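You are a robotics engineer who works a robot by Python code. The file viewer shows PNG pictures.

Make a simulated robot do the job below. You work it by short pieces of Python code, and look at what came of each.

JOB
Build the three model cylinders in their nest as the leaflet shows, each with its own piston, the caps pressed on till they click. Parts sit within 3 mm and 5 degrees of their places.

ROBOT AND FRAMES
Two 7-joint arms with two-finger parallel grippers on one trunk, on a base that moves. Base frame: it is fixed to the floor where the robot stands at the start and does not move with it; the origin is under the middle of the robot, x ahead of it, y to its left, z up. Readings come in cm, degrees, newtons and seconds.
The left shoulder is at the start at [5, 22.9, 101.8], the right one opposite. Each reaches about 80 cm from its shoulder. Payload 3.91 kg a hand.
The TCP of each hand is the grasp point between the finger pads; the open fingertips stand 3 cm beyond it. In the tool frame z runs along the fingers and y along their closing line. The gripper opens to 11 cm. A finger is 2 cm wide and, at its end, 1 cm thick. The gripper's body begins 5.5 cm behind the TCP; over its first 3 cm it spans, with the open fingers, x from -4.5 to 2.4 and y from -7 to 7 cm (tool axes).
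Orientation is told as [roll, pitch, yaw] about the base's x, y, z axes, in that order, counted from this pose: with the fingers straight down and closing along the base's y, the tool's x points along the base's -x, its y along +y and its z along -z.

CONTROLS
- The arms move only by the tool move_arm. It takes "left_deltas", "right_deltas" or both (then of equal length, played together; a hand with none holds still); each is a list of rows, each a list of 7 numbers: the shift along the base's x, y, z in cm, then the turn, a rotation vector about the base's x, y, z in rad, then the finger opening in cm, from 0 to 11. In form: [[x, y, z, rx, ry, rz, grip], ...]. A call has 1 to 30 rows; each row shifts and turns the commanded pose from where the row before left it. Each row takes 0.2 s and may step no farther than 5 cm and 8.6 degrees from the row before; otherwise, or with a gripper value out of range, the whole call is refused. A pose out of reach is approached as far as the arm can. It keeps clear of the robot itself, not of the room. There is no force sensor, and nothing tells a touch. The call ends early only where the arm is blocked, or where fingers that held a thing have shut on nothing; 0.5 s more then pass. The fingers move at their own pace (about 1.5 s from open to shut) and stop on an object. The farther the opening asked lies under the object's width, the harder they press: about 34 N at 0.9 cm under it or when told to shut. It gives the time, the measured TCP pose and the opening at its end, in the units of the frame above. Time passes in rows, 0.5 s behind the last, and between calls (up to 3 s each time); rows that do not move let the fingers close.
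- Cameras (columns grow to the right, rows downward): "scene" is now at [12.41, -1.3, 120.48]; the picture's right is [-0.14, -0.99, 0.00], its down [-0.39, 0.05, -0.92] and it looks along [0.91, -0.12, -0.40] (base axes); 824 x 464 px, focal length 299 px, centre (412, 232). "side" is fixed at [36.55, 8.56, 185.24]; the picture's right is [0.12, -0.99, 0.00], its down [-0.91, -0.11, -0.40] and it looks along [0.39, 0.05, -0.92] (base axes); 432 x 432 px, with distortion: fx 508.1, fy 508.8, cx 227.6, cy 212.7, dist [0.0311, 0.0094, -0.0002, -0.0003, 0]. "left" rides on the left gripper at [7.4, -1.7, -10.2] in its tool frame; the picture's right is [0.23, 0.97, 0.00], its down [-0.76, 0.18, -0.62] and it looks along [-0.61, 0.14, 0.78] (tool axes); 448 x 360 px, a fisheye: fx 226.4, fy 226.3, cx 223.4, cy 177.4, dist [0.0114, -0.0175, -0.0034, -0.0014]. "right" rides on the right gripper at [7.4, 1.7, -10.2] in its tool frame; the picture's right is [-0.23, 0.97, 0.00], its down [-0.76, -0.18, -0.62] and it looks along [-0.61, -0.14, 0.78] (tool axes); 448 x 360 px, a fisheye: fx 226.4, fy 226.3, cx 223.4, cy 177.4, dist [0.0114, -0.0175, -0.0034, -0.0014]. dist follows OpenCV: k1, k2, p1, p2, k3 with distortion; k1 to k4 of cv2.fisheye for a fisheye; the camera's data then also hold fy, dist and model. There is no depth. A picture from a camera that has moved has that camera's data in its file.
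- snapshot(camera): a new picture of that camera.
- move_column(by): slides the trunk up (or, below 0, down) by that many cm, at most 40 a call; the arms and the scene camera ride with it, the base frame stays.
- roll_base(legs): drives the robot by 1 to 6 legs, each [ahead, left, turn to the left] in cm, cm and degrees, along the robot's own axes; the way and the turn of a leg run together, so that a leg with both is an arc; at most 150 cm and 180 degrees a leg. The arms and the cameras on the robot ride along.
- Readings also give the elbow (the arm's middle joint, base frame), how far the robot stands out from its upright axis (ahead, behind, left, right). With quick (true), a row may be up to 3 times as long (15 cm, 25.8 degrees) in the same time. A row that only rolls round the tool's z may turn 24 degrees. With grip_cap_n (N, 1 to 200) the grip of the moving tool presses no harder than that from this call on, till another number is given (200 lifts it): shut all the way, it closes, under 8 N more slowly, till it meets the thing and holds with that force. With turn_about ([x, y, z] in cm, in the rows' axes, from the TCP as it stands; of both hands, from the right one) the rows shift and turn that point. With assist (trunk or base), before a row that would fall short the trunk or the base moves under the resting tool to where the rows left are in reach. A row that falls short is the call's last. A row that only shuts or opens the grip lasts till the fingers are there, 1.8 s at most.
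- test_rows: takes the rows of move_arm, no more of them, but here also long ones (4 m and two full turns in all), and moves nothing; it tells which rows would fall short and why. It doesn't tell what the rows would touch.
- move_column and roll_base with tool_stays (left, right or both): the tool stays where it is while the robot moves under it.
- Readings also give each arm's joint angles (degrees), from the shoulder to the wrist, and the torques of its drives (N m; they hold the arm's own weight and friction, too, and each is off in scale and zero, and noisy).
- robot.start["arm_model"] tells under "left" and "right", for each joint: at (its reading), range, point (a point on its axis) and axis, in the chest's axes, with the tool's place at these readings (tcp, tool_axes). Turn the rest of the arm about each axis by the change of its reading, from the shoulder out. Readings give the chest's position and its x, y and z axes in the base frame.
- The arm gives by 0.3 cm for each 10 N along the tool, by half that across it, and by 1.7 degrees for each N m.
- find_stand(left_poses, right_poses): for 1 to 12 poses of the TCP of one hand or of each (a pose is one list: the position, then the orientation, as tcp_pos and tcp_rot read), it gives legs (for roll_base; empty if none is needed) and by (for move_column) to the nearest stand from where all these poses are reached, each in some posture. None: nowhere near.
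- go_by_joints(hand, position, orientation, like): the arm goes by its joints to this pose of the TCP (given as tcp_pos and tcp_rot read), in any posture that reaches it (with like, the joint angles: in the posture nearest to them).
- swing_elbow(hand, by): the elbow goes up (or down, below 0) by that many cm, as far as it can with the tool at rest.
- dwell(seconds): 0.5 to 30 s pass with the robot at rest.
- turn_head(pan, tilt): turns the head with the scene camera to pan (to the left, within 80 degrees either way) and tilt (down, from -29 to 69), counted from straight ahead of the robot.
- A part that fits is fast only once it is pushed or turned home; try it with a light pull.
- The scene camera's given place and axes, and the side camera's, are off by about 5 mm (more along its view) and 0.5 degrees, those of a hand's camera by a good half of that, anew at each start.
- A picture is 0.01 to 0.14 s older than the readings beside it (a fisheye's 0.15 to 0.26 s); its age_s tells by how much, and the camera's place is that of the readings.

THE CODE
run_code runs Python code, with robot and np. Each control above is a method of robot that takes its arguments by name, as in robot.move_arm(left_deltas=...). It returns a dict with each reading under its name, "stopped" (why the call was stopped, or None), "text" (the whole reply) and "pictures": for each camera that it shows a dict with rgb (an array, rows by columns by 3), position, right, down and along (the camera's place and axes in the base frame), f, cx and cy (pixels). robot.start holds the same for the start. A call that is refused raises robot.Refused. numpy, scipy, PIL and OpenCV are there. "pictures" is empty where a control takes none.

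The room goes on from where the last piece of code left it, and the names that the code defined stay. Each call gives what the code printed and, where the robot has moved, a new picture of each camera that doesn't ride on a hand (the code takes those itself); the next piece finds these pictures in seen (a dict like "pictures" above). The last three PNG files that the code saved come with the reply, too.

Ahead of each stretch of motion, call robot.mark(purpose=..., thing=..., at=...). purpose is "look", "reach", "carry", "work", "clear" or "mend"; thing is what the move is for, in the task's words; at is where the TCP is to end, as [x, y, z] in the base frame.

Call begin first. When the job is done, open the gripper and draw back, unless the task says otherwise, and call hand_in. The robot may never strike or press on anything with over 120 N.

Request:
begin()

```text
The code runs in /workdir/runs/start0.
clock: 0.0
left_tcp_pos: [31.18, 16.26, 114.78]
left_tcp_rot: [0.0, 0.0, 0.2]
left_grip_width: 10.99
left_joint angles: [135.4, 39.9, -83.2, 100.7, 134.7, -115.2, 73.6]
left_joint torques: [8.94, -1.21, 4.32, -3.66, 0.09, 0.02, 0.02]
left_elbow: [22.09, 41.27, 119.8]
right_tcp_pos: [32.82, -12.82, 112.59]
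right_tcp_rot: [0.1, 0.1, 0.1]
right_grip_width: 11.01
right_joint angles: [125.5, 34.0, -75.1, 100.5, -51.0, 115.2, -100.4]
right_joint torques: [10.04, -0.96, 4.62, -2.49, 0.0, 0.02, 0.02]
right_elbow: [26.53, -38.75, 117.96]
trunk travel left (down, up): [-23.8, 26.5]
robot x, y, heading: [-0.12, -0.1, 0.2]
stands out: [37.3, 29.5, 47.6, 45.2]
chest position: [0.06, 0.06, 101.78]
chest axes: [[1.0, 0.0, 0.0], [0.0, 1.0, 0.0], [0.0, 0.0, 1.0]]
head pan, tilt: [-7.8, 23.5]
at 0 s; pictures: scene, side
```

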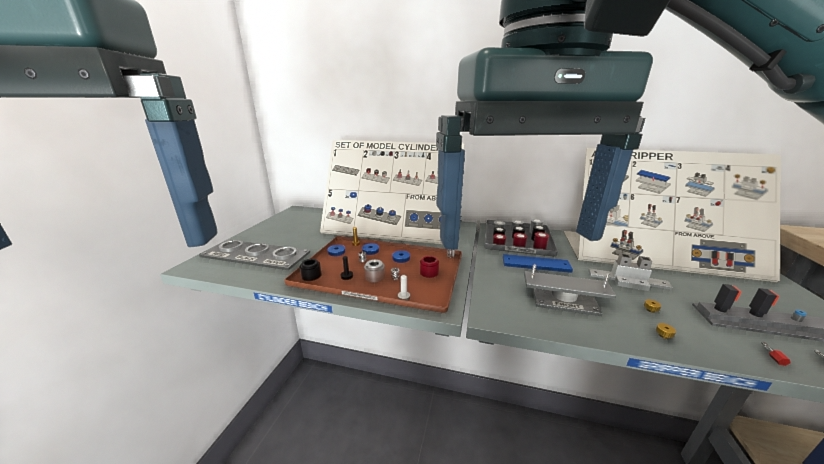

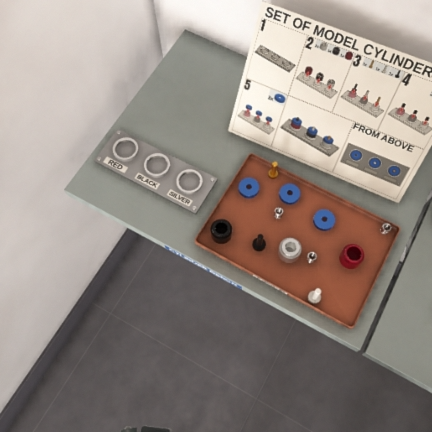

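```python
from PIL import Image
import cv2, json
S=robot.start
print(S.keys())
for k,v in S['pictures'].items():
    print(k,{a:b for a,b in v.items() if a!='rgb'})
print(S['arm_model'])
def crop(rgb,box,scale,name):
    im=Image.fromarray(rgb).crop(box)
    im=im.resize((int(im.width*scale),int(im.height*scale)),Image.LANCZOS); im.save(name)
sc=S['pictures']['scene']; sd=S['pictures']['side']
crop(sd['rgb'],(220,0,432,210),5,'a.png')
crop(sd['rgb'],(80,110,432,340),4,'b.png')
crop(sc['rgb'],(180,130,480,320),4.5,'c.png')
```

```text
dict_keys(['stopped', 'text', 'clock', 'left_tcp_pos', 'left_tcp_rot', 'left_grip_width', 'left_joint angles', 'left_joint torques', 'left_elbow', 'right_tcp_pos', 'right_tcp_rot', 'right_grip_width', 'right_joint angles', 'right_joint torques', 'right_elbow', 'trunk travel left (down, up)', 'robot x, y, heading', 'stands out', 'chest position', 'chest axes', 'head pan, tilt', 'pictures', 'arm_model'])
scene {'position': array([ 12.41,  -1.3 , 120.48]), 'right': array([-0.1358, -0.9907,  0.    ]), 'down': array([-0.3948,  0.0541, -0.9172]), 'along': array([ 0.9087, -0.1246, -0.3985]), 'f': 298.9, 'cx': 412.0, 'cy': 232.0, 'age_s': 0.048}
right {'position': array([ 25.51, -11.  , 122.86]), 'right': array([0.2273, 0.9738, 0.0023]), 'down': array([ 0.7612, -0.1791,  0.6233]), 'along': array([ 0.6073, -0.1399, -0.7821]), 'f': 226.4, 'cx': 223.4, 'cy': 177.4, 'fy': 226.3, 'dist': array([ 0.0114, -0.0175, -0.0034, -0.0014]), 'model': 'fisheye', 'age_s': 0.257}
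left {'position': array([ 23.94,  14.55, 125.14]), 'right': array([-2.266e-01,  9.740e-01, -4.000e-04]), 'down': array([0.7617, 0.1775, 0.6232]), 'along': array([ 0.6071,  0.1409, -0.7822]), 'f': 226.4, 'cx': 223.4, 'cy': 177.4, 'fy': 226.3, 'dist': array([ 0.0114, -0.0175, -0.0034, -0.0014]), 'model': 'fisheye', 'age_s': 0.205}
side {'position': array([ 36.55,   8.56, 185.24]), 'right': array([ 0.1174, -0.9931,  0.    ]), 'down': array([-0.9122, -0.1079, -0.3953]), 'along': array([ 0.3925,  0.0464, -0.9186]), 'f': 508.1, 'cx': 227.6, 'cy': 212.7, 'fy': 508.8, 'dist': array([ 0.0311,  0.0094, -0.0002, -0.0003,  0.    ]), 'model': 'radial', 'age_s': 0.102}
{'left': {'at': [135.39, 39.93, -83.2, 100.73, 134.7, -115.17, 73.58], 'range': [[-66.0, 170.0], [-23.0, 147.0], [-147.0, 147.0], [2.0, 144.0], [-164.0, 164.0], [-115.0, 115.0], [-172.0, 172.0]], 'point': [[5.0, 16.46, 0.0], [5.0, 22.9, 0.0], [10.01, 28.87, 5.08], [22.42, 41.27, 18.0], [26.08, 33.92, 23.36], [31.31, 16.22, 32.05], [31.31, 16.22, 26.55]], 'axis': [[0.0, -1.0, 0.0], [-0.7119, 0.0, 0.7023], [-0.5385, -0.6418, -0.546], [0.7603, -0.0908, -0.6432], [-0.2567, 0.8676, -0.4258], [-0.9589, -0.2836, 0.0002], [0.0, 0.0007, 1.0]], 'slides': [False, False, False, False, False, False, False], 'tcp': [31.31, 16.21, 13.05], 'tool_axes': [[-1.0, -0.001, 0.0], [-0.001, 1.0, -0.0007], [0.0, -0.0007, -1.0]]}, 'right': {'at': [125.53, 34.04, -75.15, 100.46, -51.05, 115.16, -100.42], 'range': [[-66.0, 170.0], [-23.0, 147.0], [-147.0, 147.0], [2.0, 144.0], [-164.0, 164.0], [-115.0, 115.0], [-172.0, 172.0]], 'point': [[5.0, -16.46, 0.0], [5.0, -22.9, 0.0], [11.27, -28.11, 4.48], [26.49, -38.65, 15.97], [29.5, -30.93, 21.21], [32.85, -12.78, 29.92], [32.85, -12.77, 24.42]], 'axis': [[0.0, -1.0, 0.0], [0.5811, 0.0, -0.8139], [0.6744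, -0.5598, 0.4815], [-0.6784, -0.2124, 0.7033], [0.1642, 0.8893, 0.4269], [-0.9834, 0.1815, 0.0001], [0.0002, 0.0019, -1.0]], 'slides': [False, False, False, False, False, False, False], 'tcp': [32.85, -12.75, 10.92], 'tool_axes': [[-1.0, 0.0006, -0.0002], [0.0006, 1.0, 0.0019], [0.0002, 0.0019, -1.0]]}}
at 0 s; pictures: a.png, b.png, c.png
```

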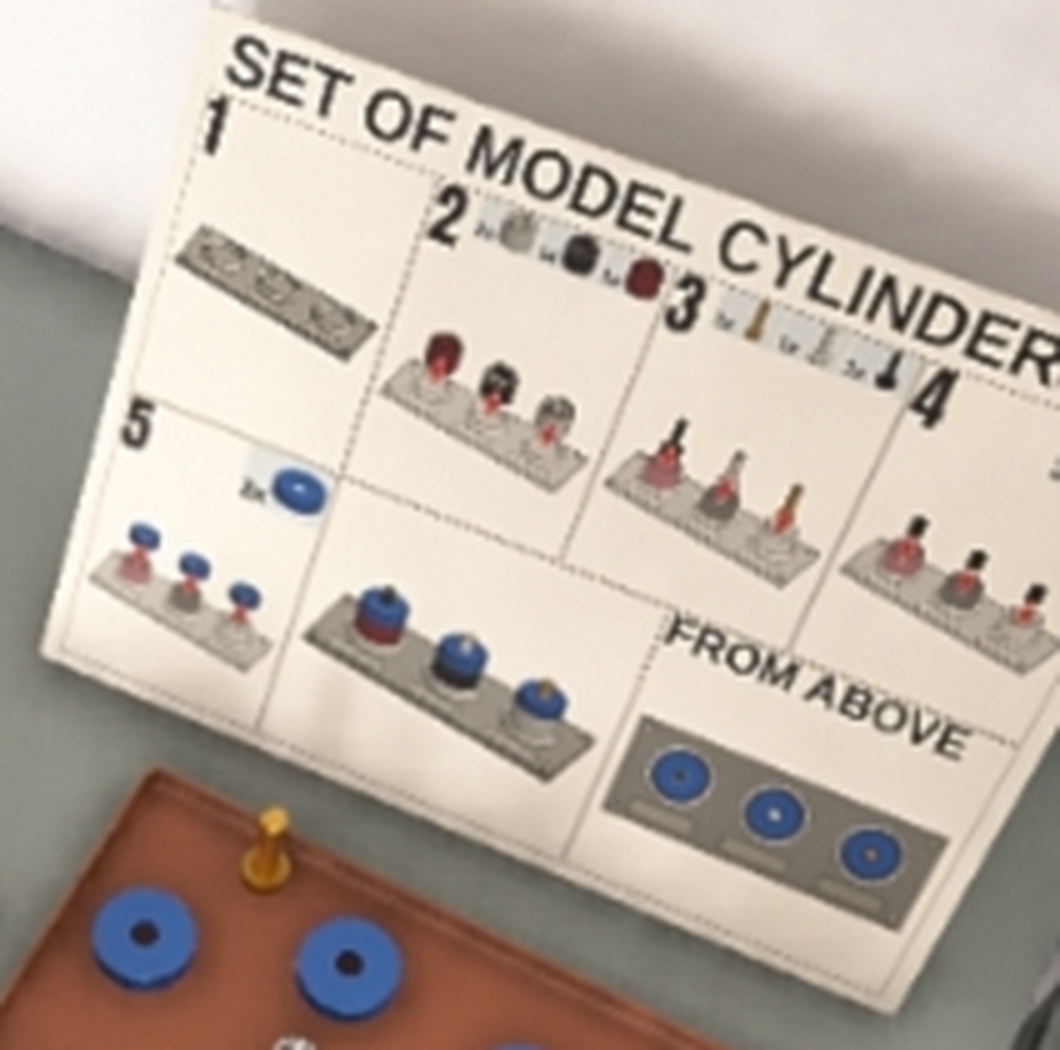

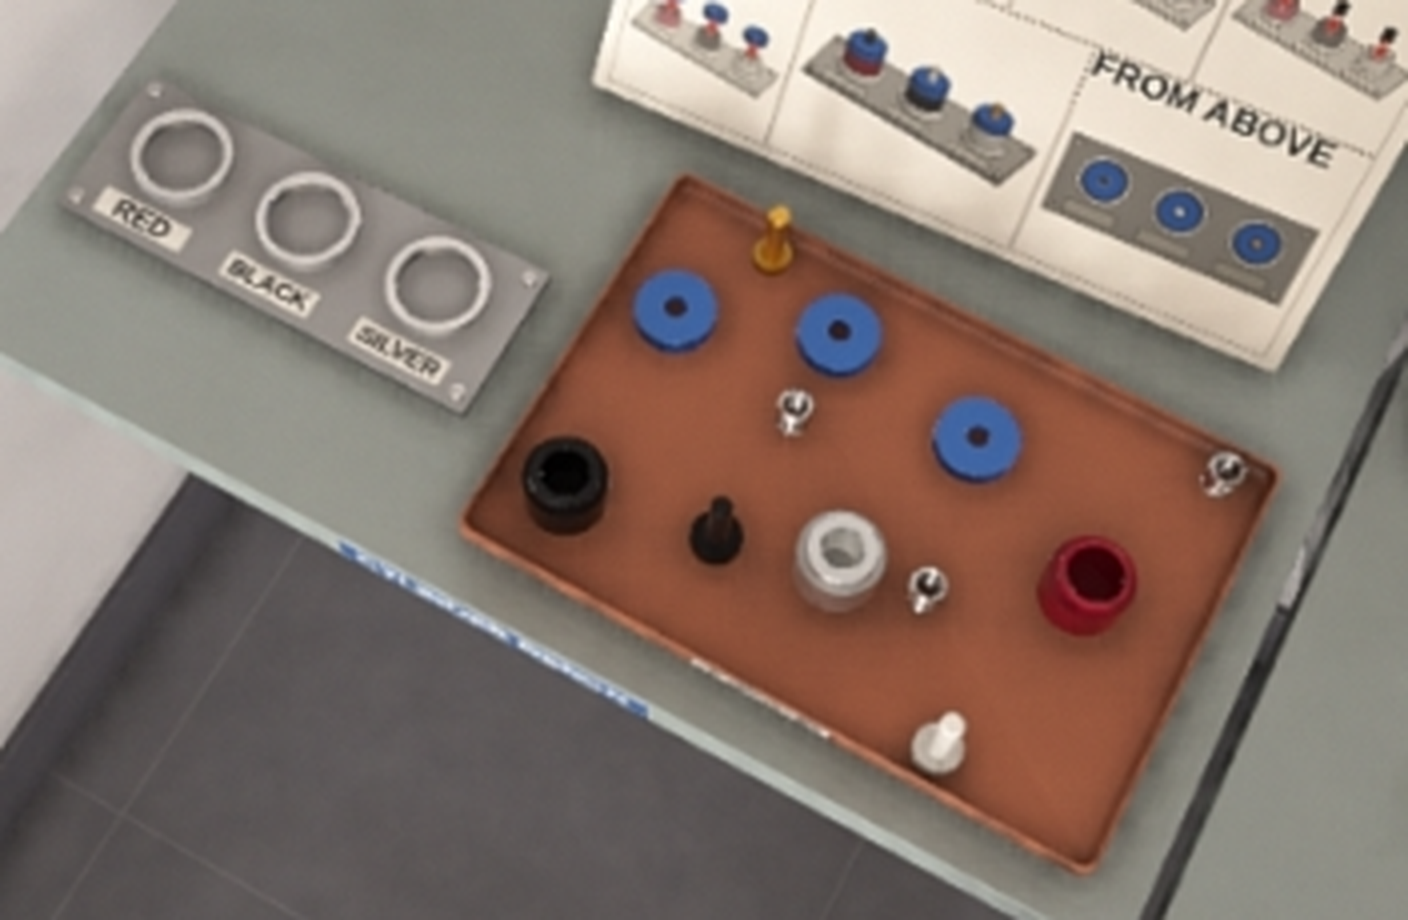

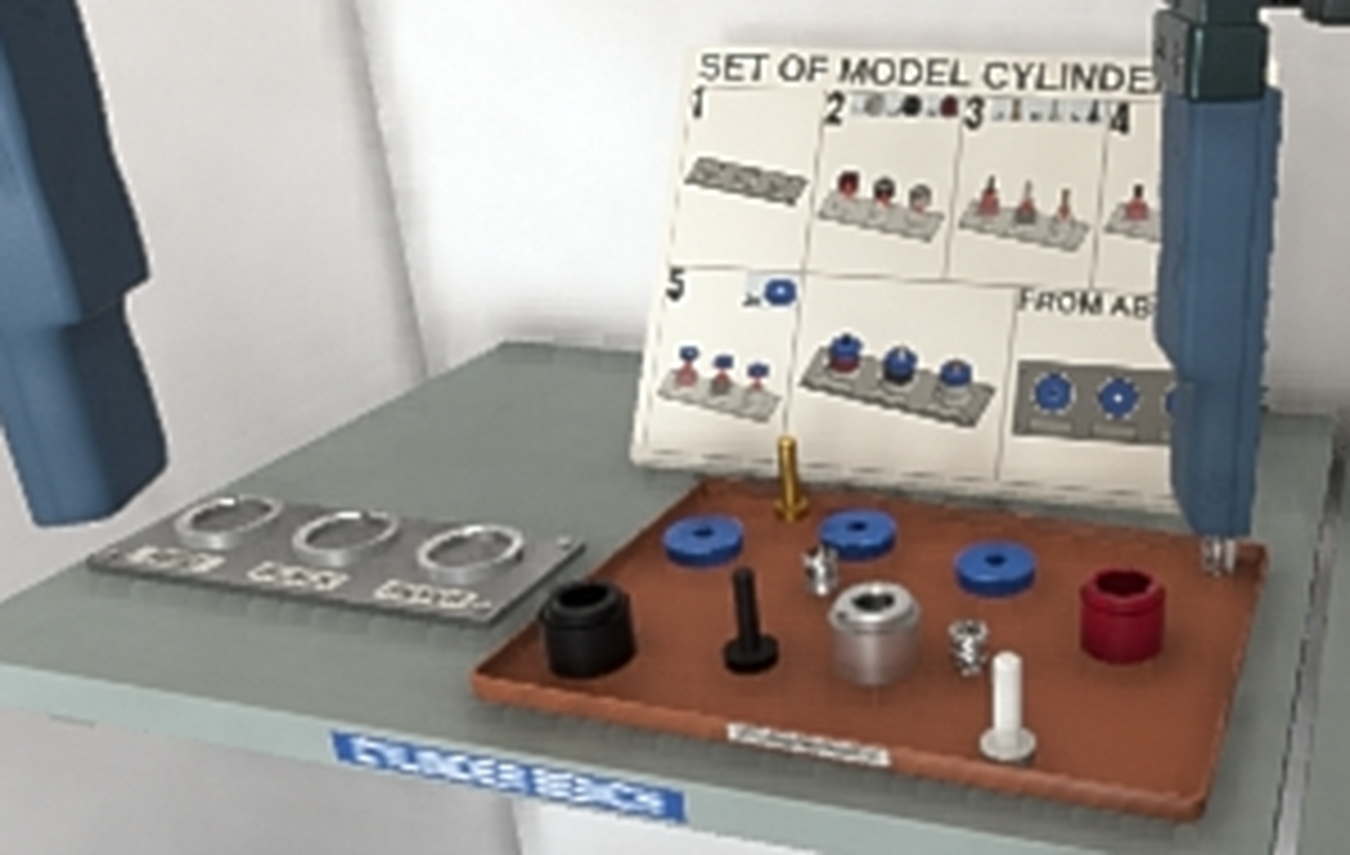

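```python
def ray(c,u,v):
    fx=c['f']; fy=c.get('fy',fx)
    K=np.array([[fx,0,c['cx']],[0,fy,c['cy']],[0,0,1.]])
    p=np.array([[[u,v]]],float)
    m=c.get('model')
    if m=='fisheye': xy=cv2.fisheye.undistortPoints(p,K,np.array(c['dist'],float).reshape(4,1))[0,0]
    elif m: xy=cv2.undistortPoints(p,K,np.array(c['dist'],float))[0,0]
    else: xy=np.array([(u-c['cx'])/fx,(v-c['cy'])/fy])
    d=xy[0]*np.array(c['right'])+xy[1]*np.array(c['down'])+np.array(c['along'])
    return np.array(c['position'],float), d/np.linalg.norm(d)
def proj(c,P):
    P=np.atleast_2d(np.array(P,float))-c['position']
    X=np.stack([P@c['right'],P@c['down'],P@c['along']],1)
    fx=c['f']; fy=c.get('fy',fx); m=c.get('model')
    if m=='fisheye':
        r=np.hypot(X[:,0],X[:,1]); th=np.arctan2(r,X[:,2]); k=c['dist']
        td=th*(1+k[0]*th**2+k[1]*th**4+k[2]*th**6+k[3]*th**8)
        x=X[:,0]/np.maximum(r,1e-9)*td; y=X[:,1]/np.maximum(r,1e-9)*td
    else:
        x=X[:,0]/X[:,2]; y=X[:,1]/X[:,2]
        if m:
            k1,k2,p1,p2,k3=c['dist']; r2=x*x+y*y; s=1+k1*r2+k2*r2**2+k3*r2**3
            x,y=x*s+2*p1*x*y+p2*(r2+2*x*x), y*s+p1*(r2+2*y*y)+2*p2*x*y
    return np.stack([fx*x+c['cx'],fy*y+c['cy']],1)
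def tri(obs):
    A=np.zeros((3,3));b=np.zeros(3);rs=[]
    for c,u,v in obs:
        o,d=ray(c,u,v);M=np.eye(3)-np.outer(d,d);A+=M;b+=M@o;rs.append((o,M))
    P=np.linalg.solve(A,b)
    return P,[float(np.linalg.norm(M@(P-o))) for o,M in rs]
def onz(c,u,v,z):
    o,d=ray(c,u,v);return o+d*(z-o[2])/d[2]
np.set_printoptions(precision=2,suppress=True)
def B(x,y): return (80+x/4-.5,110+y/4-.5)
def C(x,y): return (180+x/4.5-.5,130+y/4.5-.5)
pts={'ringR':((181,154),(228,518)),'ringK':((308,217),(346,532)),'ringS':((438,284),(471,547)),
'cap1':((676,307),(703,533)),'cap2':((839,331),(858,526)),'cap3':((978,436),(995,560)),
'barK':((565,472),(586,596)),'barS':((843,548),(875,600)),'barR':((1095,572),(1122,583)),
'pisG':((779,213),(787,440)),'pisK':((722,504),(742,571)),'pisW':((954,722),(1007,657)),
'sp1':((795,404),(820,552)),'sp2':((929,583),(968,628)),
'trayFL':((462,526),(474,672)),'trayFR':((1090,870),(1202,803)),'trayBL':((684,175),(705,480)),'trayBR':((1280,470),(1267,545)),
'nestFR':((464,410),(492,620)),'nestFL':((60,205),(88,562)),'nestBR':((551,270),(588,540)),'tabBL':((426,-322),(505,342))}
for k,(a,b) in pts.items():
    print(k,*tri([(sd,*B(*a)),(sc,*C(*b))]))
Image.fromarray(np.hstack([S['pictures']['left']['rgb'],S['pictures']['right']['rgb']])).resize((1792,720)).save('a.png')
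```

```text
ringR [92.96 38.65 84.31] [0.22732624488814046, 0.227326244888141]
ringK [89.74 30.74 84.4 ] [0.2347345078304711, 0.23473450783046187]
ringS [86.38 22.78 84.53] [0.2957343393121592, 0.29573433931216114]
cap1 [86.51  9.53 84.49] [0.29138854826091304, 0.29138854826090965]
cap2 [86.05  0.42 84.55] [0.3685977429467431, 0.3685977429467418]
cap3 [80.7  -7.38 84.49] [0.3200092036925316, 0.32000920369253605]
barK [75.24 14.18 86.76] [0.389228932443595, 0.3892289324436026]
barS [72.66 -0.46 86.87] [0.36011244462853376, 0.36011244462853514]
barR [ 72.85 -13.24  86.81] [0.318288751690211, 0.3182887516902194]
pisG [90.82  4.48 88.44] [0.32465056527225516, 0.3246505652722529]
pisK [73.73  6.02 88.44] [0.2951135369364586, 0.29511353693646025]
pisW [63.74 -6.25 88.5 ] [0.32904686588669757, 0.3290468658866992]
sp1 [80.99  2.53 85.53] [0.3671092087313614, 0.36710920873136055]
sp2 [71.8  -5.1  85.37] [0.3315120704400644, 0.33151207044006564]
trayFL [72.51 19.38 84.38] [0.3671904602453476, 0.36719046024535484]
trayFR [ 58.35 -13.99  83.85] [0.3803338804843073, 0.38033388048431793]
trayBL [94.96 10.07 84.25] [0.14373932685962826, 0.14373932685963087]
trayBR [ 80.61 -23.41  84.39] [0.3426942288055994, 0.342694228805616]
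nestFR [79.55 20.32 83.34] [0.38952188408136257, 0.3895218840813544]
nestFL [89.23 45.01 83.67] [0.20773477054996178, 0.20773477054997375]
nestBR [88.5 16.7 83.5] [0.3454720128216056, 0.3454720128216086]
tabBL [130.02  30.41  83.12] [0.009880150768305479, 0.009880150768300022]
at 0 s; pictures: a.png
```

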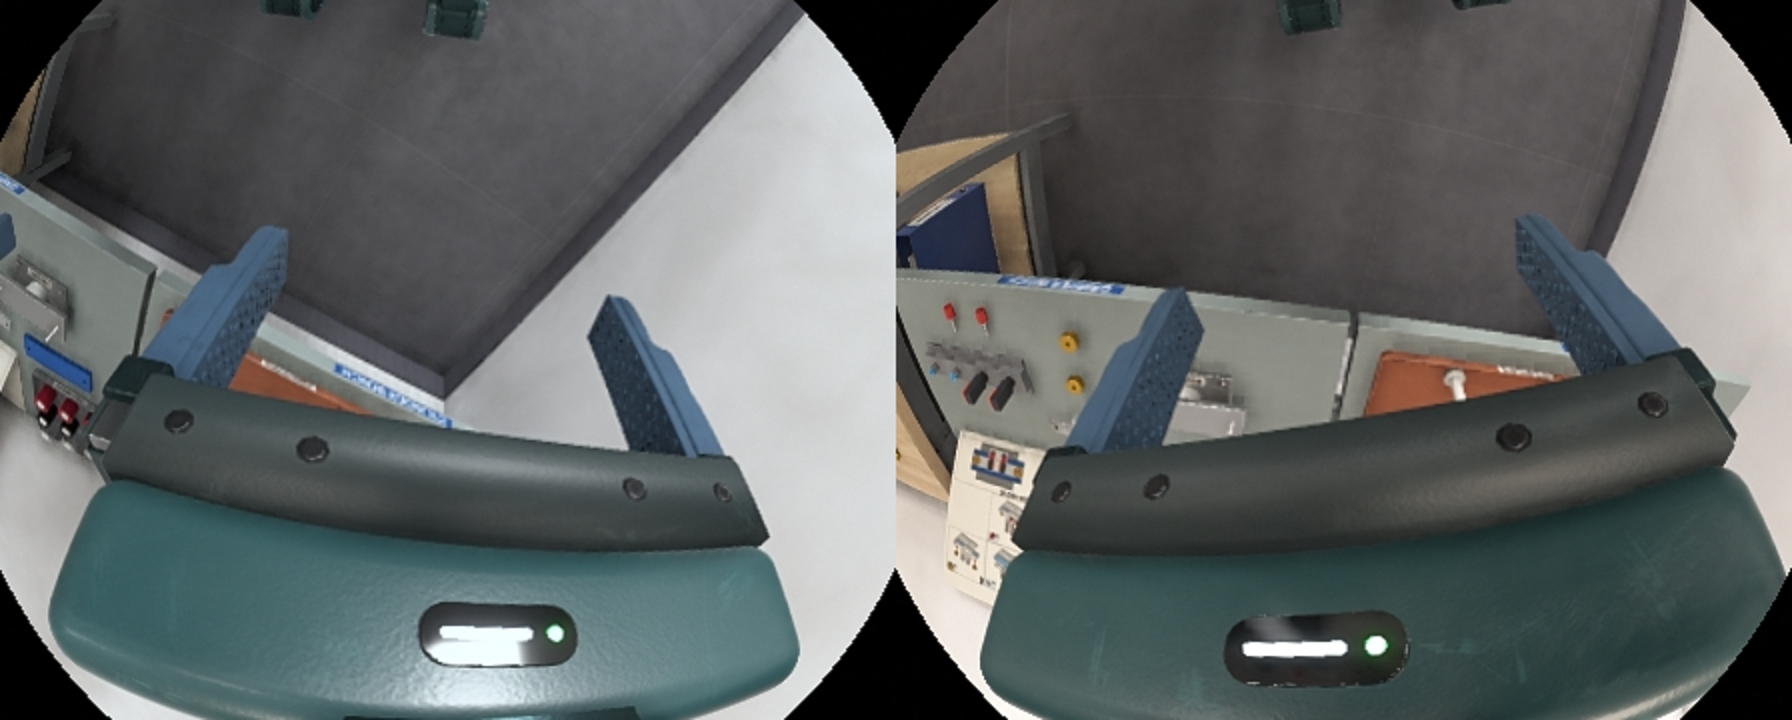

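```python
from scipy.spatial.transform import Rotation as Rot
th=np.radians(-22.5); Aax=np.array([np.cos(th),np.sin(th),0]); Bax=np.array([-np.sin(th),np.cos(th),0])
def ab(P): P=np.array(P); return np.array([P@Aax,P@Bax,P[2]])
print('floor corner',ab(onz(sc,302,358,0)),ab(onz(sc,222,463,0)))
print('table FL',ab(tri([(sd,65,189),(sc,161,273)])[0]),'FR',ab(tri([(sd,361,346),(sc,461,326)])[0]))
print('leaflet BL',ab(tri([(sd,228.5,130),(sc,320,232)])[0]),'TL',ab(tri([(sd,262,2),(sc,333,140)])[0]))
P0={k:tri([(sd,*B(*a)),(sc,*C(*b))])[0] for k,(a,b) in pts.items()}
P0['sp3']=onz(sd,*B(1227,468),85.4)
for k in P0: print(k,ab(P0[k]))
l=S['pictures']['left'];print('wheels',onz(l,228,18,3),onz(l,146,8,3))
# reach test in robot frame of planned stand
stand=np.array([32,18,0])
cur=np.array(S['left_tcp_pos']);rows=[]
for k in ['barR','ringR','sp3','ringR','pisW']:
    t=ab(P0[k])-stand; t[2]=90
    rows.append(list(t-cur)+[0,0,0,8]);cur=t
r=robot.test_rows(left_deltas=rows);print(r['text'])
```

```text
floor corner [108.85  87.33   0.  ] [58.54 87.25  0.  ]
table FL [56.41 77.74 82.83] FR [57.23  6.2  81.86]
leaflet BL [87.44 53.29 83.23] TL [101.79  53.65 109.31]
ringR [71.09 71.28 84.31]
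ringK [71.15 62.74 84.4 ]
ringS [71.09 54.1  84.53]
cap1 [76.28 41.91 84.49]
cap2 [79.34 33.31 84.55]
cap3 [77.38 24.07 84.49]
barK [64.08 41.89 86.76]
barS [67.3  27.38 86.87]
barR [72.37 15.65 86.81]
pisG [82.19 38.9  88.44]
pisK [65.82 33.78 88.44]
pisW [61.28 18.62 88.5 ]
sp1 [73.85 33.33 85.53]
sp2 [68.28 22.77 85.37]
trayFL [59.58 45.65 84.38]
trayFR [59.26  9.41 83.85]
trayBL [83.88 45.64 84.25]
trayBR [83.43  9.22 84.39]
nestFR [65.72 49.22 83.34]
nestFL [65.21 75.73 83.67]
nestBR [75.38 49.3  83.5 ]
tabBL [108.48  77.85  83.12]
sp3 [81.55 12.14 85.4 ]
wheels [19.74 15.86  3.  ] [ 20.42 -26.7    3.  ]
every row is in reach
at 0 s; pictures: scene, side
```

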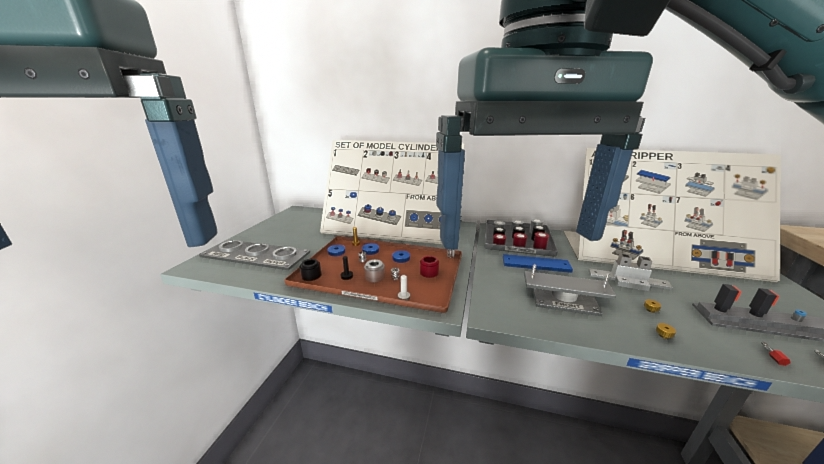

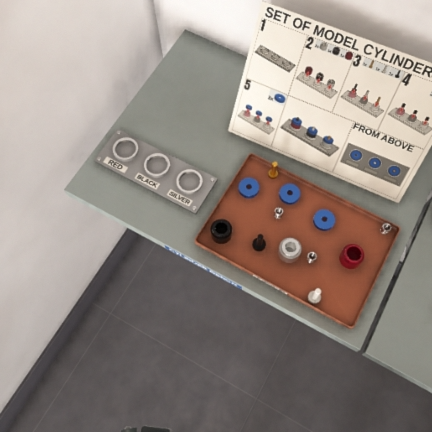

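```python
goal=28.5*Aax+13*Bax; turn=-30.2; t2=np.radians(turn)/2
d=goal[:2]-np.array([-0.12,-0.1]); c_,s_=np.cos(-t2),np.sin(-t2)
leg=np.array([c_*d[0]-s_*d[1],s_*d[0]+c_*d[1]])/(np.sin(t2)/t2)
print(goal,leg)
endtcp=goal+Rot.from_euler('z',-30,degrees=True).apply(S['left_tcp_pos'])
robot.mark(purpose='reach',thing='tray of cylinder parts on the bench',at=[float(x) for x in endtcp])
r=robot.roll_base(legs=[[float(leg[0]),float(leg[1]),turn]]);print(r['text'])
robot.mark(purpose='look',thing='leaflet, parts and nest',at=[float(x) for x in r['left_tcp_pos']])
r=robot.turn_head(pan=33,tilt=36);print(r['text'])
last=r
```

```text
[31.31  1.1   0.  ] [30.38  9.46]
clock: 2.4
left_tcp_pos: [65.95, 0.36, 114.89]
left_tcp_rot: [0.0, -0.1, -29.5]
left_grip_width: 10.99
left_joint angles: [135.4, 39.9, -83.2, 100.7, 134.7, -115.2, 73.6]
left_joint torques: [9.05, -0.71, 4.05, -3.79, 0.04, 0.03, 0.0]
left_elbow: [70.25, 26.68, 119.87]
right_tcp_pos: [52.97, -25.6, 112.76]
right_tcp_rot: [0.0, 0.0, -29.6]
right_grip_width: 11.01
right_joint angles: [125.5, 34.0, -75.1, 100.5, -51.0, 115.2, -100.4]
right_joint torques: [10.38, -0.86, 4.67, -2.61, 0.0, 0.03, 0.01]
right_elbow: [35.04, -44.94, 117.56]
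trunk travel left (down, up): [-23.8, 26.5]
robot x, y, heading: [30.35, 1.46, -29.3]
stands out: [37.4, 29.5, 47.6, 45.2]
chest position: [30.78, 1.65, 101.8]
chest axes: [[0.87, -0.493, -0.0002], [0.493, 0.87, 0.0], [0.0002, -0.0001, 1.0]]
head pan, tilt: [-7.8, 23.5]
clock: 3.8
left_tcp_pos: [65.99, 0.36, 114.9]
left_tcp_rot: [0.0, -0.1, -29.5]
left_grip_width: 10.99
left_joint angles: [135.4, 39.9, -83.2, 100.7, 134.7, -115.2, 73.6]
left_joint torques: [9.01, -1.38, 4.28, -3.71, 0.07, 0.01, 0.02]
left_elbow: [70.55, 26.67, 119.88]
right_tcp_pos: [53.0, -25.61, 112.77]
right_tcp_rot: [0.0, 0.0, -29.6]
right_grip_width: 11.01
right_joint angles: [125.5, 34.0, -75.1, 100.5, -51.0, 115.2, -100.4]
right_joint torques: [10.16, -0.84, 4.7, -2.48, 0.0, 0.0, 0.02]
right_elbow: [35.04, -44.94, 117.56]
trunk travel left (down, up): [-23.8, 26.5]
robot x, y, heading: [30.4, 1.45, -29.4]
stands out: [37.3, 29.5, 47.6, 45.2]
chest position: [30.82, 1.66, 101.8]
chest axes: [[0.8699, -0.4933, 0.0], [0.4933, 0.8699, 0.0], [0.0, 0.0, 1.0]]
head pan, tilt: [32.9, 36.0]
at 4 s; pictures: scene, side
```

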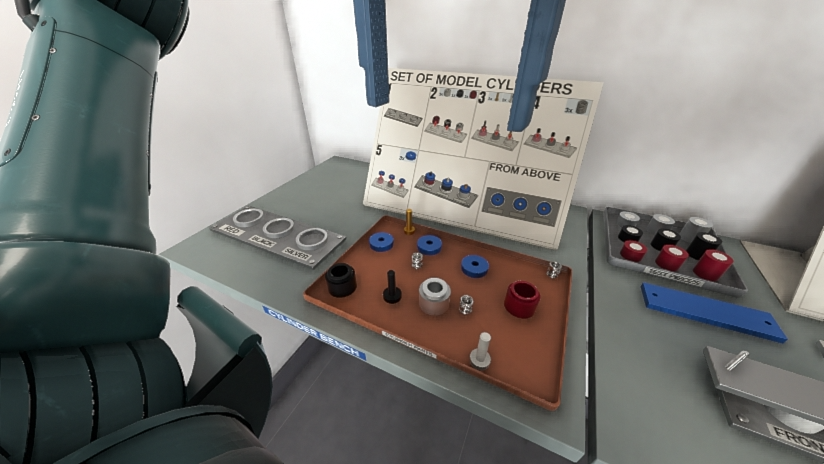

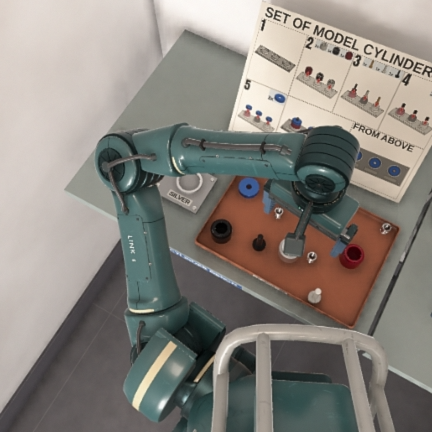

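```python
def snap(cam,n=1):
    ims=[]
    for i in range(n):
        r=robot.snapshot(camera=cam); c=dict(r['pictures'][cam]); ims.append(c['rgb'].astype(float))
    c['rgb']=np.clip(np.mean(ims,0)+.5,0,255).astype(np.uint8)
    c['r']={k:v for k,v in r.items() if k!='pictures'}
    return c
sc1=snap('scene',3); l1=snap('left',1); 
print(sc1['r'],{k:v for k,v in sc1.items() if k not in('rgb','r')},{k:v for k,v in l1.items() if k not in('rgb','r')})
crop(sc1['rgb'],(355,60,610,255),5,'a.png')
crop(sc1['rgb'],(295,200,585,415),5,'b.png')
crop(l1['rgb'],(0,0,448,360),3,'c.png')
```

```text
{'stopped': None, 'text': 'taken', 'taken': ''} {'position': array([ 42.3 ,   0.79, 118.43]), 'right': array([ 0.06, -1.  ,  0.  ]), 'down': array([-0.59, -0.03, -0.81]), 'along': array([ 0.81,  0.05, -0.59]), 'f': 298.9, 'cx': 412.0, 'cy': 232.0, 'age_s': 0.04} {'position': array([ 58.71,   2.55, 125.11]), 'right': array([ 0.28,  0.96, -0.  ]), 'down': array([ 0.75, -0.22,  0.62]), 'along': array([ 0.6 , -0.18, -0.78]), 'f': 226.4, 'cx': 223.4, 'cy': 177.4, 'fy': 226.3, 'dist': array([ 0.01, -0.02, -0.  , -0.  ]), 'model': 'fisheye', 'age_s': 0.197}
at 4 s; pictures: a.png, b.png, c.png
```

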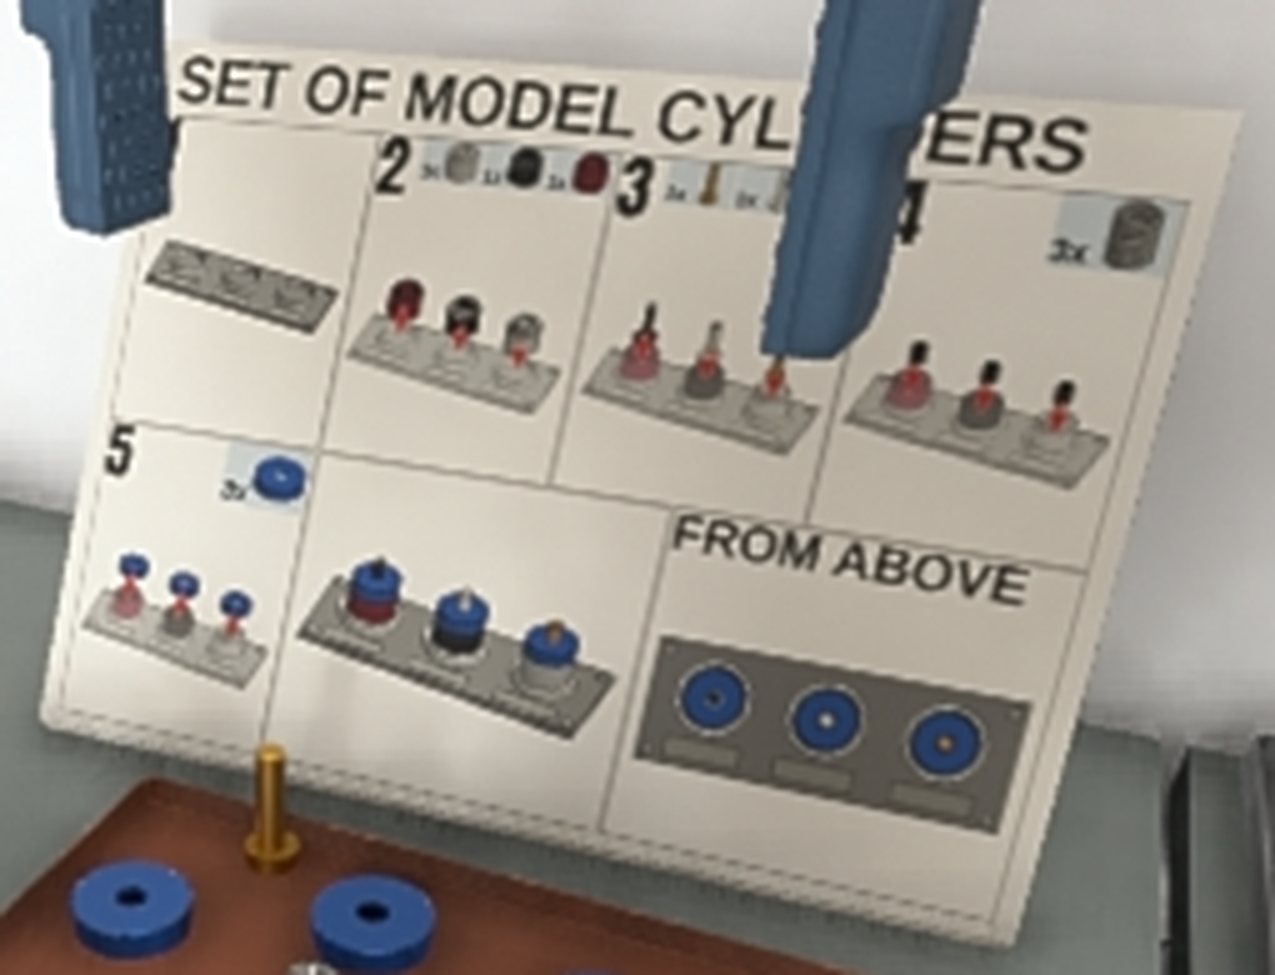

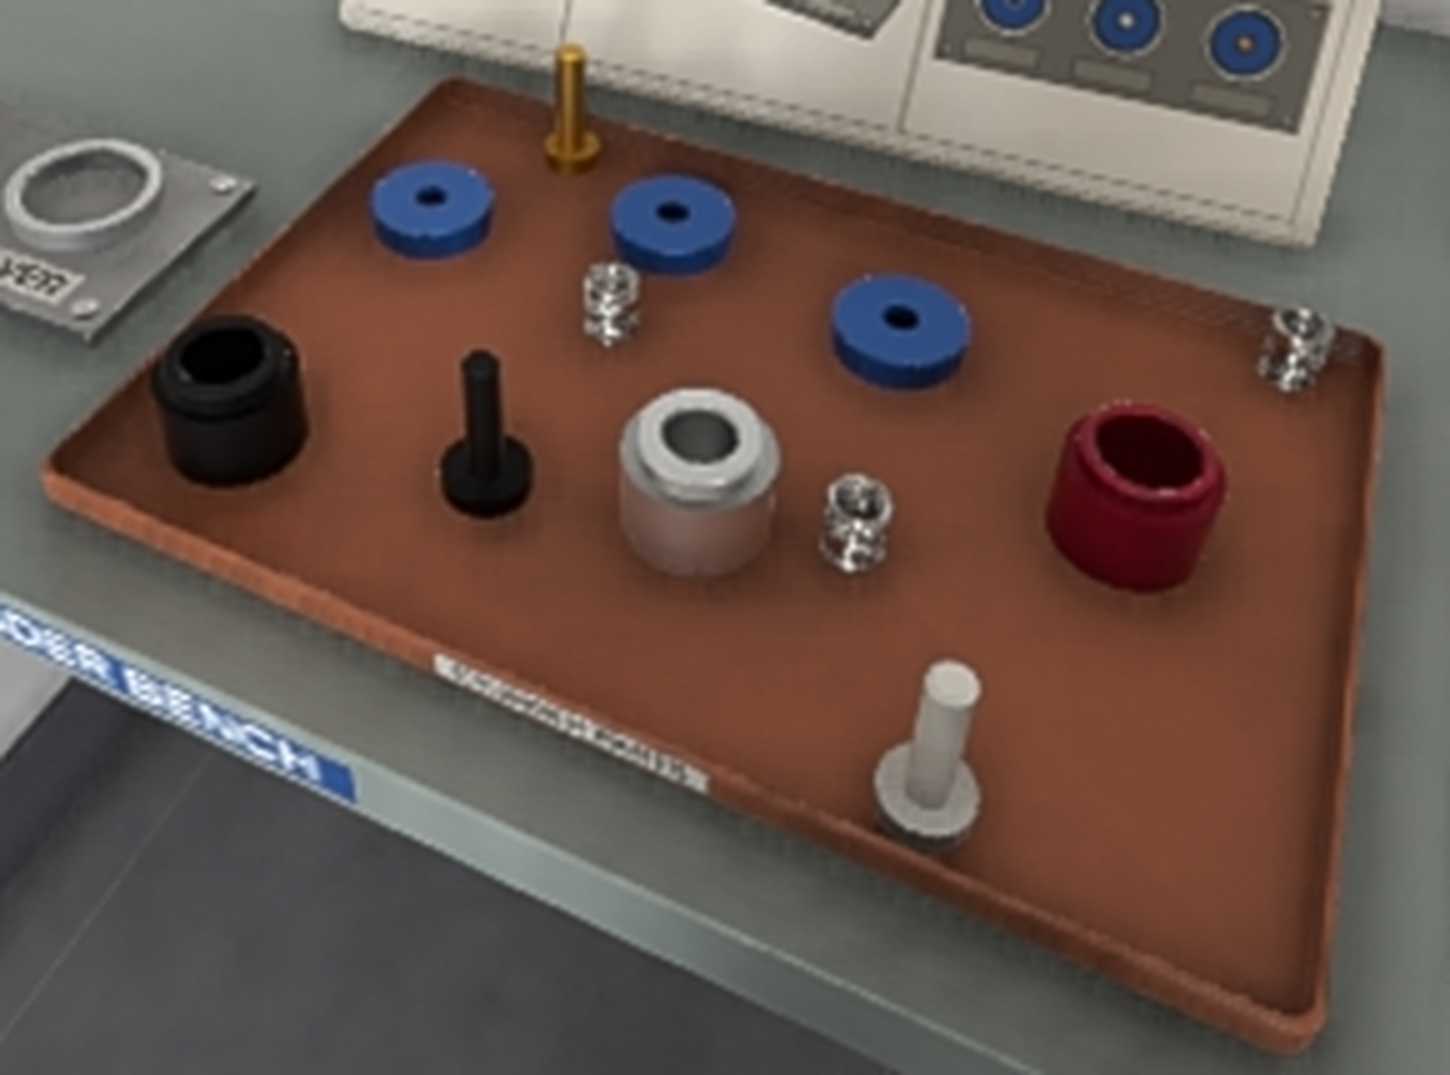

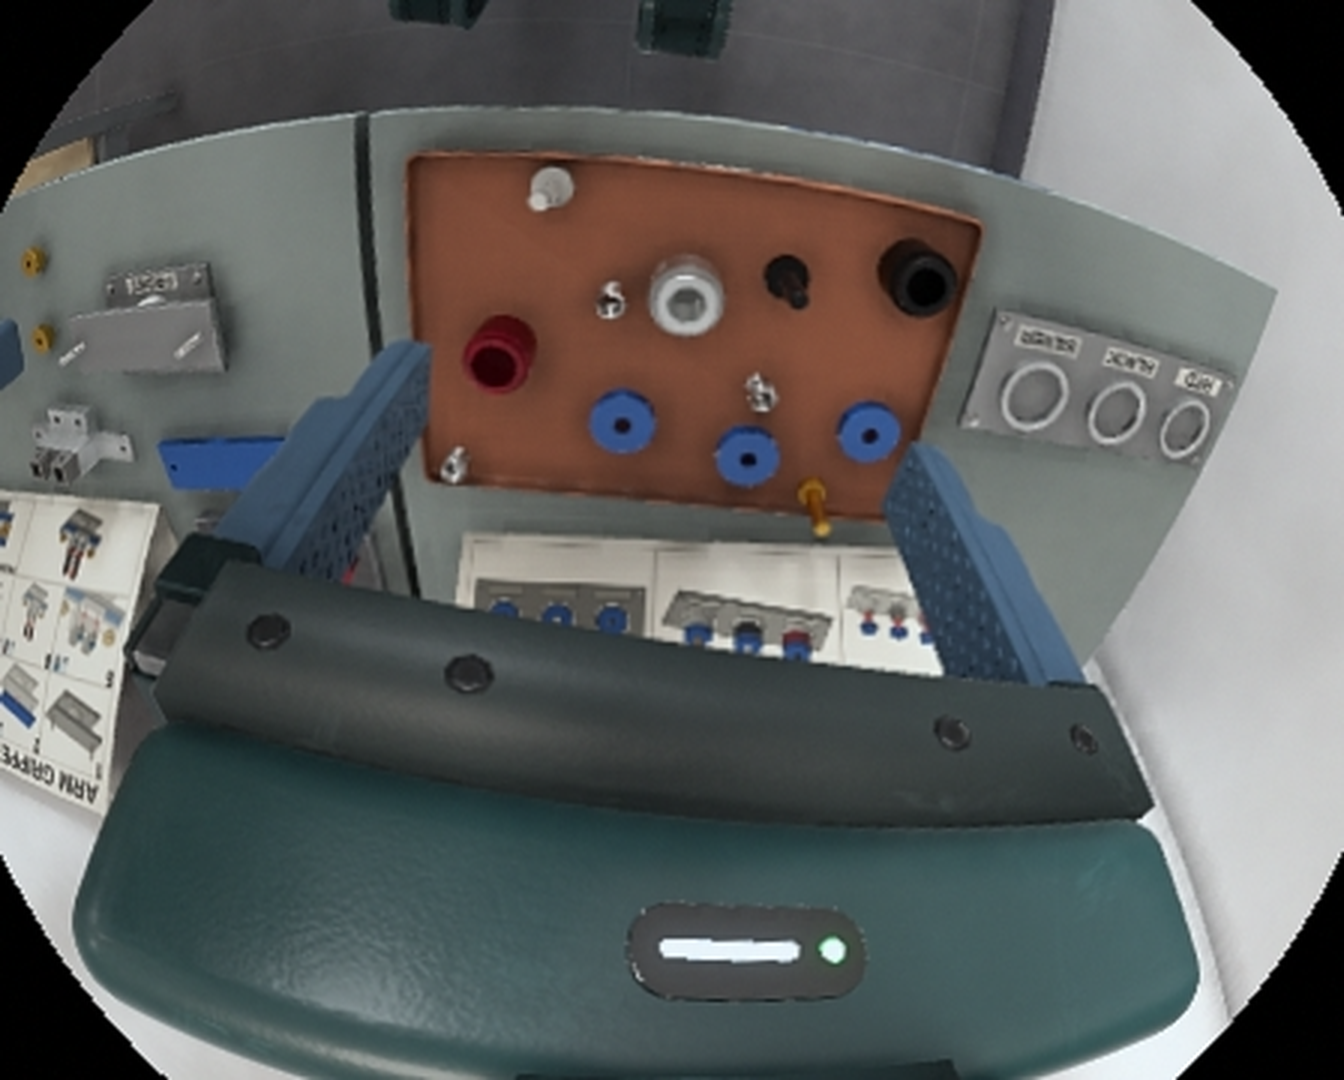

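```python
from scipy.optimize import least_squares
def D(x,y): return (295+x/5-.5,200+y/5-.5)
def E(x,y): return (x/3-.5,y/3-.5)
p2={'ringR':(None,(1185,429)),'ringK':(None,(1117,413)),'ringS':((84,189),(1035,396)),
'cap1':((432,197),(870,435)),'cap2':((673,212),(748,459)),'cap3':((900,318),(622,425)),
'barK':((222,353),(925,284)),'barS':((701,436),(686,303)),'barR':((1148,450),(495,361)),
'pisG':((571,51),(823,528)),'pisK':((481,366),(799,299)),'pisW':((953,684),(538,203)),
'sp1':((611,283),(762,396)),'sp2':((860,501),(610,302)),'sp3':((1305,326),(452,469))}
obs={}
for k,(a,b) in p2.items():
    o=[]
    if k in pts: o+=[('sd',*B(*pts[k][0])),('sc',*C(*pts[k][1]))]
    if a: o.append(('sc1',*D(*a)))
    o.append(('l1',*E(*b))); obs[k]=o
obs['sp3'].append(('sd',*B(1227,468)))
cams={'sd':sd,'sc':sc,'sc1':sc1,'l1':l1}
def adj(c,x):
    c=dict(c); M=np.stack([c['right'],c['down'],c['along']],1); U,_,Vt=np.linalg.svd(M); M=U@Vt
    c['position']=c['position']+M@x[:3]; M=M@Rot.from_rotvec(np.radians(x[3:6])).as_matrix()
    c['right'],c['down'],c['along']=M.T; return c
keys=list(obs)
x0=np.concatenate([np.zeros(24)]+[tri([(cams[c],u,v) for c,u,v in obs[k]])[0] for k in keys])
def res(x):
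    cc={'sd':adj(sd,x[:6]),'sc':adj(sc,x[6:12]+x[18:24]),'sc1':adj(sc1,x[6:12]),'l1':adj(l1,x[12:18])}
    r=[x[:12]/.4,x[12:18]/.22,x[18:24]/.15]
    for i,k in enumerate(keys):
        for c,u,v in obs[k]: r.append((proj(cc[c],x[24+3*i:27+3*i])[0]-[u,v])/(0.8 if k.startswith('sp') else 0.3))
    return np.concatenate(r)
s=least_squares(res,x0);print(s.x[:24].reshape(4,6),np.sqrt(np.mean(s.fun**2)))
P={k:s.x[24+3*i:27+3*i] for i,k in enumerate(keys)}
for k in P: print(k,P[k],ab(P[k]))
print(last['left_tcp_pos'],last['left_tcp_rot'],last['left_joint angles'],repr(list(l1['position'])),list(l1['along']))
```

```text
[[ 0.25  0.43  0.2  -0.22  0.01 -0.19]
 [-0.14  0.35 -0.11 -0.56 -0.13 -0.1 ]
 [ 0.08  0.24 -0.06 -0.08 -0.09  0.07]
 [ 0.01  0.04 -0.03  0.07  0.07  0.  ]] 0.6489727057619117
ringR [92.32 38.67 83.37] [70.49 71.05 83.37]
ringK [89.1  30.73 83.47] [70.56 62.49 83.47]
ringS [85.8  22.78 83.57] [70.55 53.88 83.57]
cap1 [86.02  9.49 83.57] [75.84 41.69 83.57]
cap2 [85.62  0.38 83.61] [78.96 33.12 83.61]
cap3 [80.35 -7.46 83.56] [77.08 23.86 83.56]
barK [74.49 14.11 86.18] [63.42 41.54 86.18]
barS [72.14 -0.53 86.08] [66.85 27.12 86.08]
barR [ 72.3  -13.28  86.1 ] [71.88 15.4  86.1 ]
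pisG [90.36  4.5  87.5 ] [81.76 38.73 87.5 ]
pisK [73.12  5.95 87.61] [65.27 33.48 87.61]
pisW [63.31 -6.38 87.63] [60.93 18.34 87.63]
sp1 [80.42  2.47 84.61] [73.35 33.06 84.61]
sp2 [71.24 -5.17 84.63] [67.79 22.49 84.63]
sp3 [ 79.52 -20.4   84.71] [81.27 11.58 84.71]
[65.99, 0.36, 114.9] [0.0, -0.1, -29.5] [135.4, 39.9, -83.2, 100.7, 134.7, -115.2, 73.6] [np.float64(58.71), np.float64(2.55), np.float64(125.11)] [np.float64(0.597), np.float64(-0.1764), np.float64(-0.7827)]
at 4 s; pictures: none, as the robot has not moved
```

```python
R0=np.diag([-1.,1,-1])
def Rt(rpy): return Rot.from_euler('xyz',rpy,degrees=True).as_matrix()@R0
cmd={'p':np.array(last['left_tcp_pos'],float),'yaw':-29.5,'g':11.0}
def plan(wps,yaw=None,g=None,vmax=4.2,acc=1.8,rad=3.0,gspan=(0,1),yspan=(0,1)):
    W=[cmd['p']]+[np.array(w,float) for w in wps]
    path=[W[0]]
    for i in range(1,len(W)-1):
        a,b,c=W[i-1],W[i],W[i+1]; la,lc=np.linalg.norm(b-a),np.linalg.norm(c-b)
        p0=b+(a-b)/la*min(rad,la*.5); p1=b+(c-b)/lc*min(rad,lc*.5)
        for t in np.linspace(0,1,12): path.append((1-t)**2*p0+2*t*(1-t)*b+t*t*p1)
    path.append(W[-1]); path=np.array(path)
    sl=np.r_[0,np.cumsum(np.linalg.norm(np.diff(path,axis=0),axis=1))]; L=sl[-1]
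    yaw=cmd['yaw'] if yaw is None else yaw; g=cmd['g'] if g is None else g
    n=1
    while True:
        v=np.minimum(vmax,acc*np.minimum(np.arange(n)+.5,n-np.arange(n)-.5))
        f=np.r_[0,np.cumsum(v)]/v.sum()
        fy=np.clip((f-yspan[0])/(yspan[1]-yspan[0]),0,1)
        if v.sum()>=L and np.abs(np.diff(fy)).max()*abs(yaw-cmd['yaw'])<8.3: break
        n+=1
    Q=np.stack([np.interp(f*L,sl,path[:,j]) for j in range(3)],1)
    fg=np.clip((f-gspan[0])/(gspan[1]-gspan[0]),0,1)
    rows=[[*map(float,Q[i+1]-Q[i]),0.,0.,float(np.radians((fy[i+1]-fy[i])*(yaw-cmd['yaw']))),float(cmd['g']+(g-cmd['g'])*fg[i+1])] for i in range(n)]
    return rows
log=[]
def run(rows,**kw):
    global last
    r=robot.move_arm(left_deltas=rows,**kw); last=r
    A=np.array(rows); cmd['p']=cmd['p']+A[:,:3].sum(0); cmd['yaw']+=np.degrees(A[:,5].sum()); cmd['g']=A[-1,6]
    print('n',len(rows),'stopped',r['stopped'],'t',r['clock'],'cmd',cmd['p'],round(cmd['yaw'],1),'got',r['left_tcp_pos'],r['left_tcp_rot'],'w',r['left_grip_width'])
    print('   q',r['left_joint angles'],'tau',r['left_joint torques'],'elbow',r['left_elbow'],'chest',r['chest position'])
    if r['stopped']: print(r['text'])
    log.append((cmd['p'].copy(),cmd['yaw'],{k:v for k,v in r.items() if k!='pictures'}))
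    return r
def mark(p,t,at): robot.mark(purpose=p,thing=t,at=[round(float(x),2) for x in at])
V={}
def view(name,n=3):
    c=snap('left',n); c['cmd']=cmd['p'].copy(); c['tcp']=np.array(last['left_tcp_pos']); c['rot']=np.array(last['left_tcp_rot']); c['w']=last['left_grip_width']; V[name]=c; return c
tg=[*P['barR'][:2],92.5]
rows=plan([[tg[0],tg[1],97],tg],yaw=-22.5,g=7,rad=4)
print(robot.test_rows(left_deltas=rows)['text'])
mark('reach','red barrel',[tg[0],tg[1],86.8])
r=run(rows);print(r['text'])
c=view('hR');crop(c['rgb'],(0,0,448,260),3.5,'a.png')
```

```text
every row is in reach
n 9 stopped None t 6.0 cmd [ 72.3  -13.28  92.5 ] -22.5 got [72.37, -13.26, 92.09] [0.1, 0.1, -22.8] w 7.13
   q [115.5, 26.1, -104.8, 99.4, 112.2, -83.7, 75.9] tau [13.29, 1.2, 6.14, -2.21, 0.04, 0.05, 0.05] elbow [75.0, 16.56, 113.59] chest [30.82, 1.66, 101.81]
clock: 6.0
left_tcp_pos: [72.37, -13.26, 92.09]
left_tcp_rot: [0.1, 0.1, -22.8]
left_grip_width: 7.13
left_joint angles: [115.5, 26.1, -104.8, 99.4, 112.2, -83.7, 75.9]
left_joint torques: [13.29, 1.2, 6.14, -2.21, 0.04, 0.05, 0.05]
left_elbow: [75.0, 16.56, 113.59]
right_tcp_pos: [53.0, -25.61, 112.77]
right_tcp_rot: [0.0, 0.0, -29.6]
right_grip_width: 11.01
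right_joint angles: [125.5, 34.1, -75.2, 100.5, -51.1, 115.1, -100.4]
right_joint torques: [9.8, -0.32, 4.72, -2.21, -0.01, 0.02, 0.06]
right_elbow: [34.73, -45.0, 117.76]
left joints allow a turn about the tool's z of: [250.0, -120.0]
trunk travel left (down, up): [-23.8, 26.5]
robot x, y, heading: [30.4, 1.46, -29.4]
stands out: [48.2, 29.5, 41.1, 45.3]
chest position: [30.82, 1.66, 101.81]
chest axes: [[0.8699, -0.4933, 0.0], [0.4933, 0.8699, 0.0], [0.0, 0.0, 1.0]]
head pan, tilt: [32.9, 36.0]
at 6 s; pictures: scene, side, a.png
```

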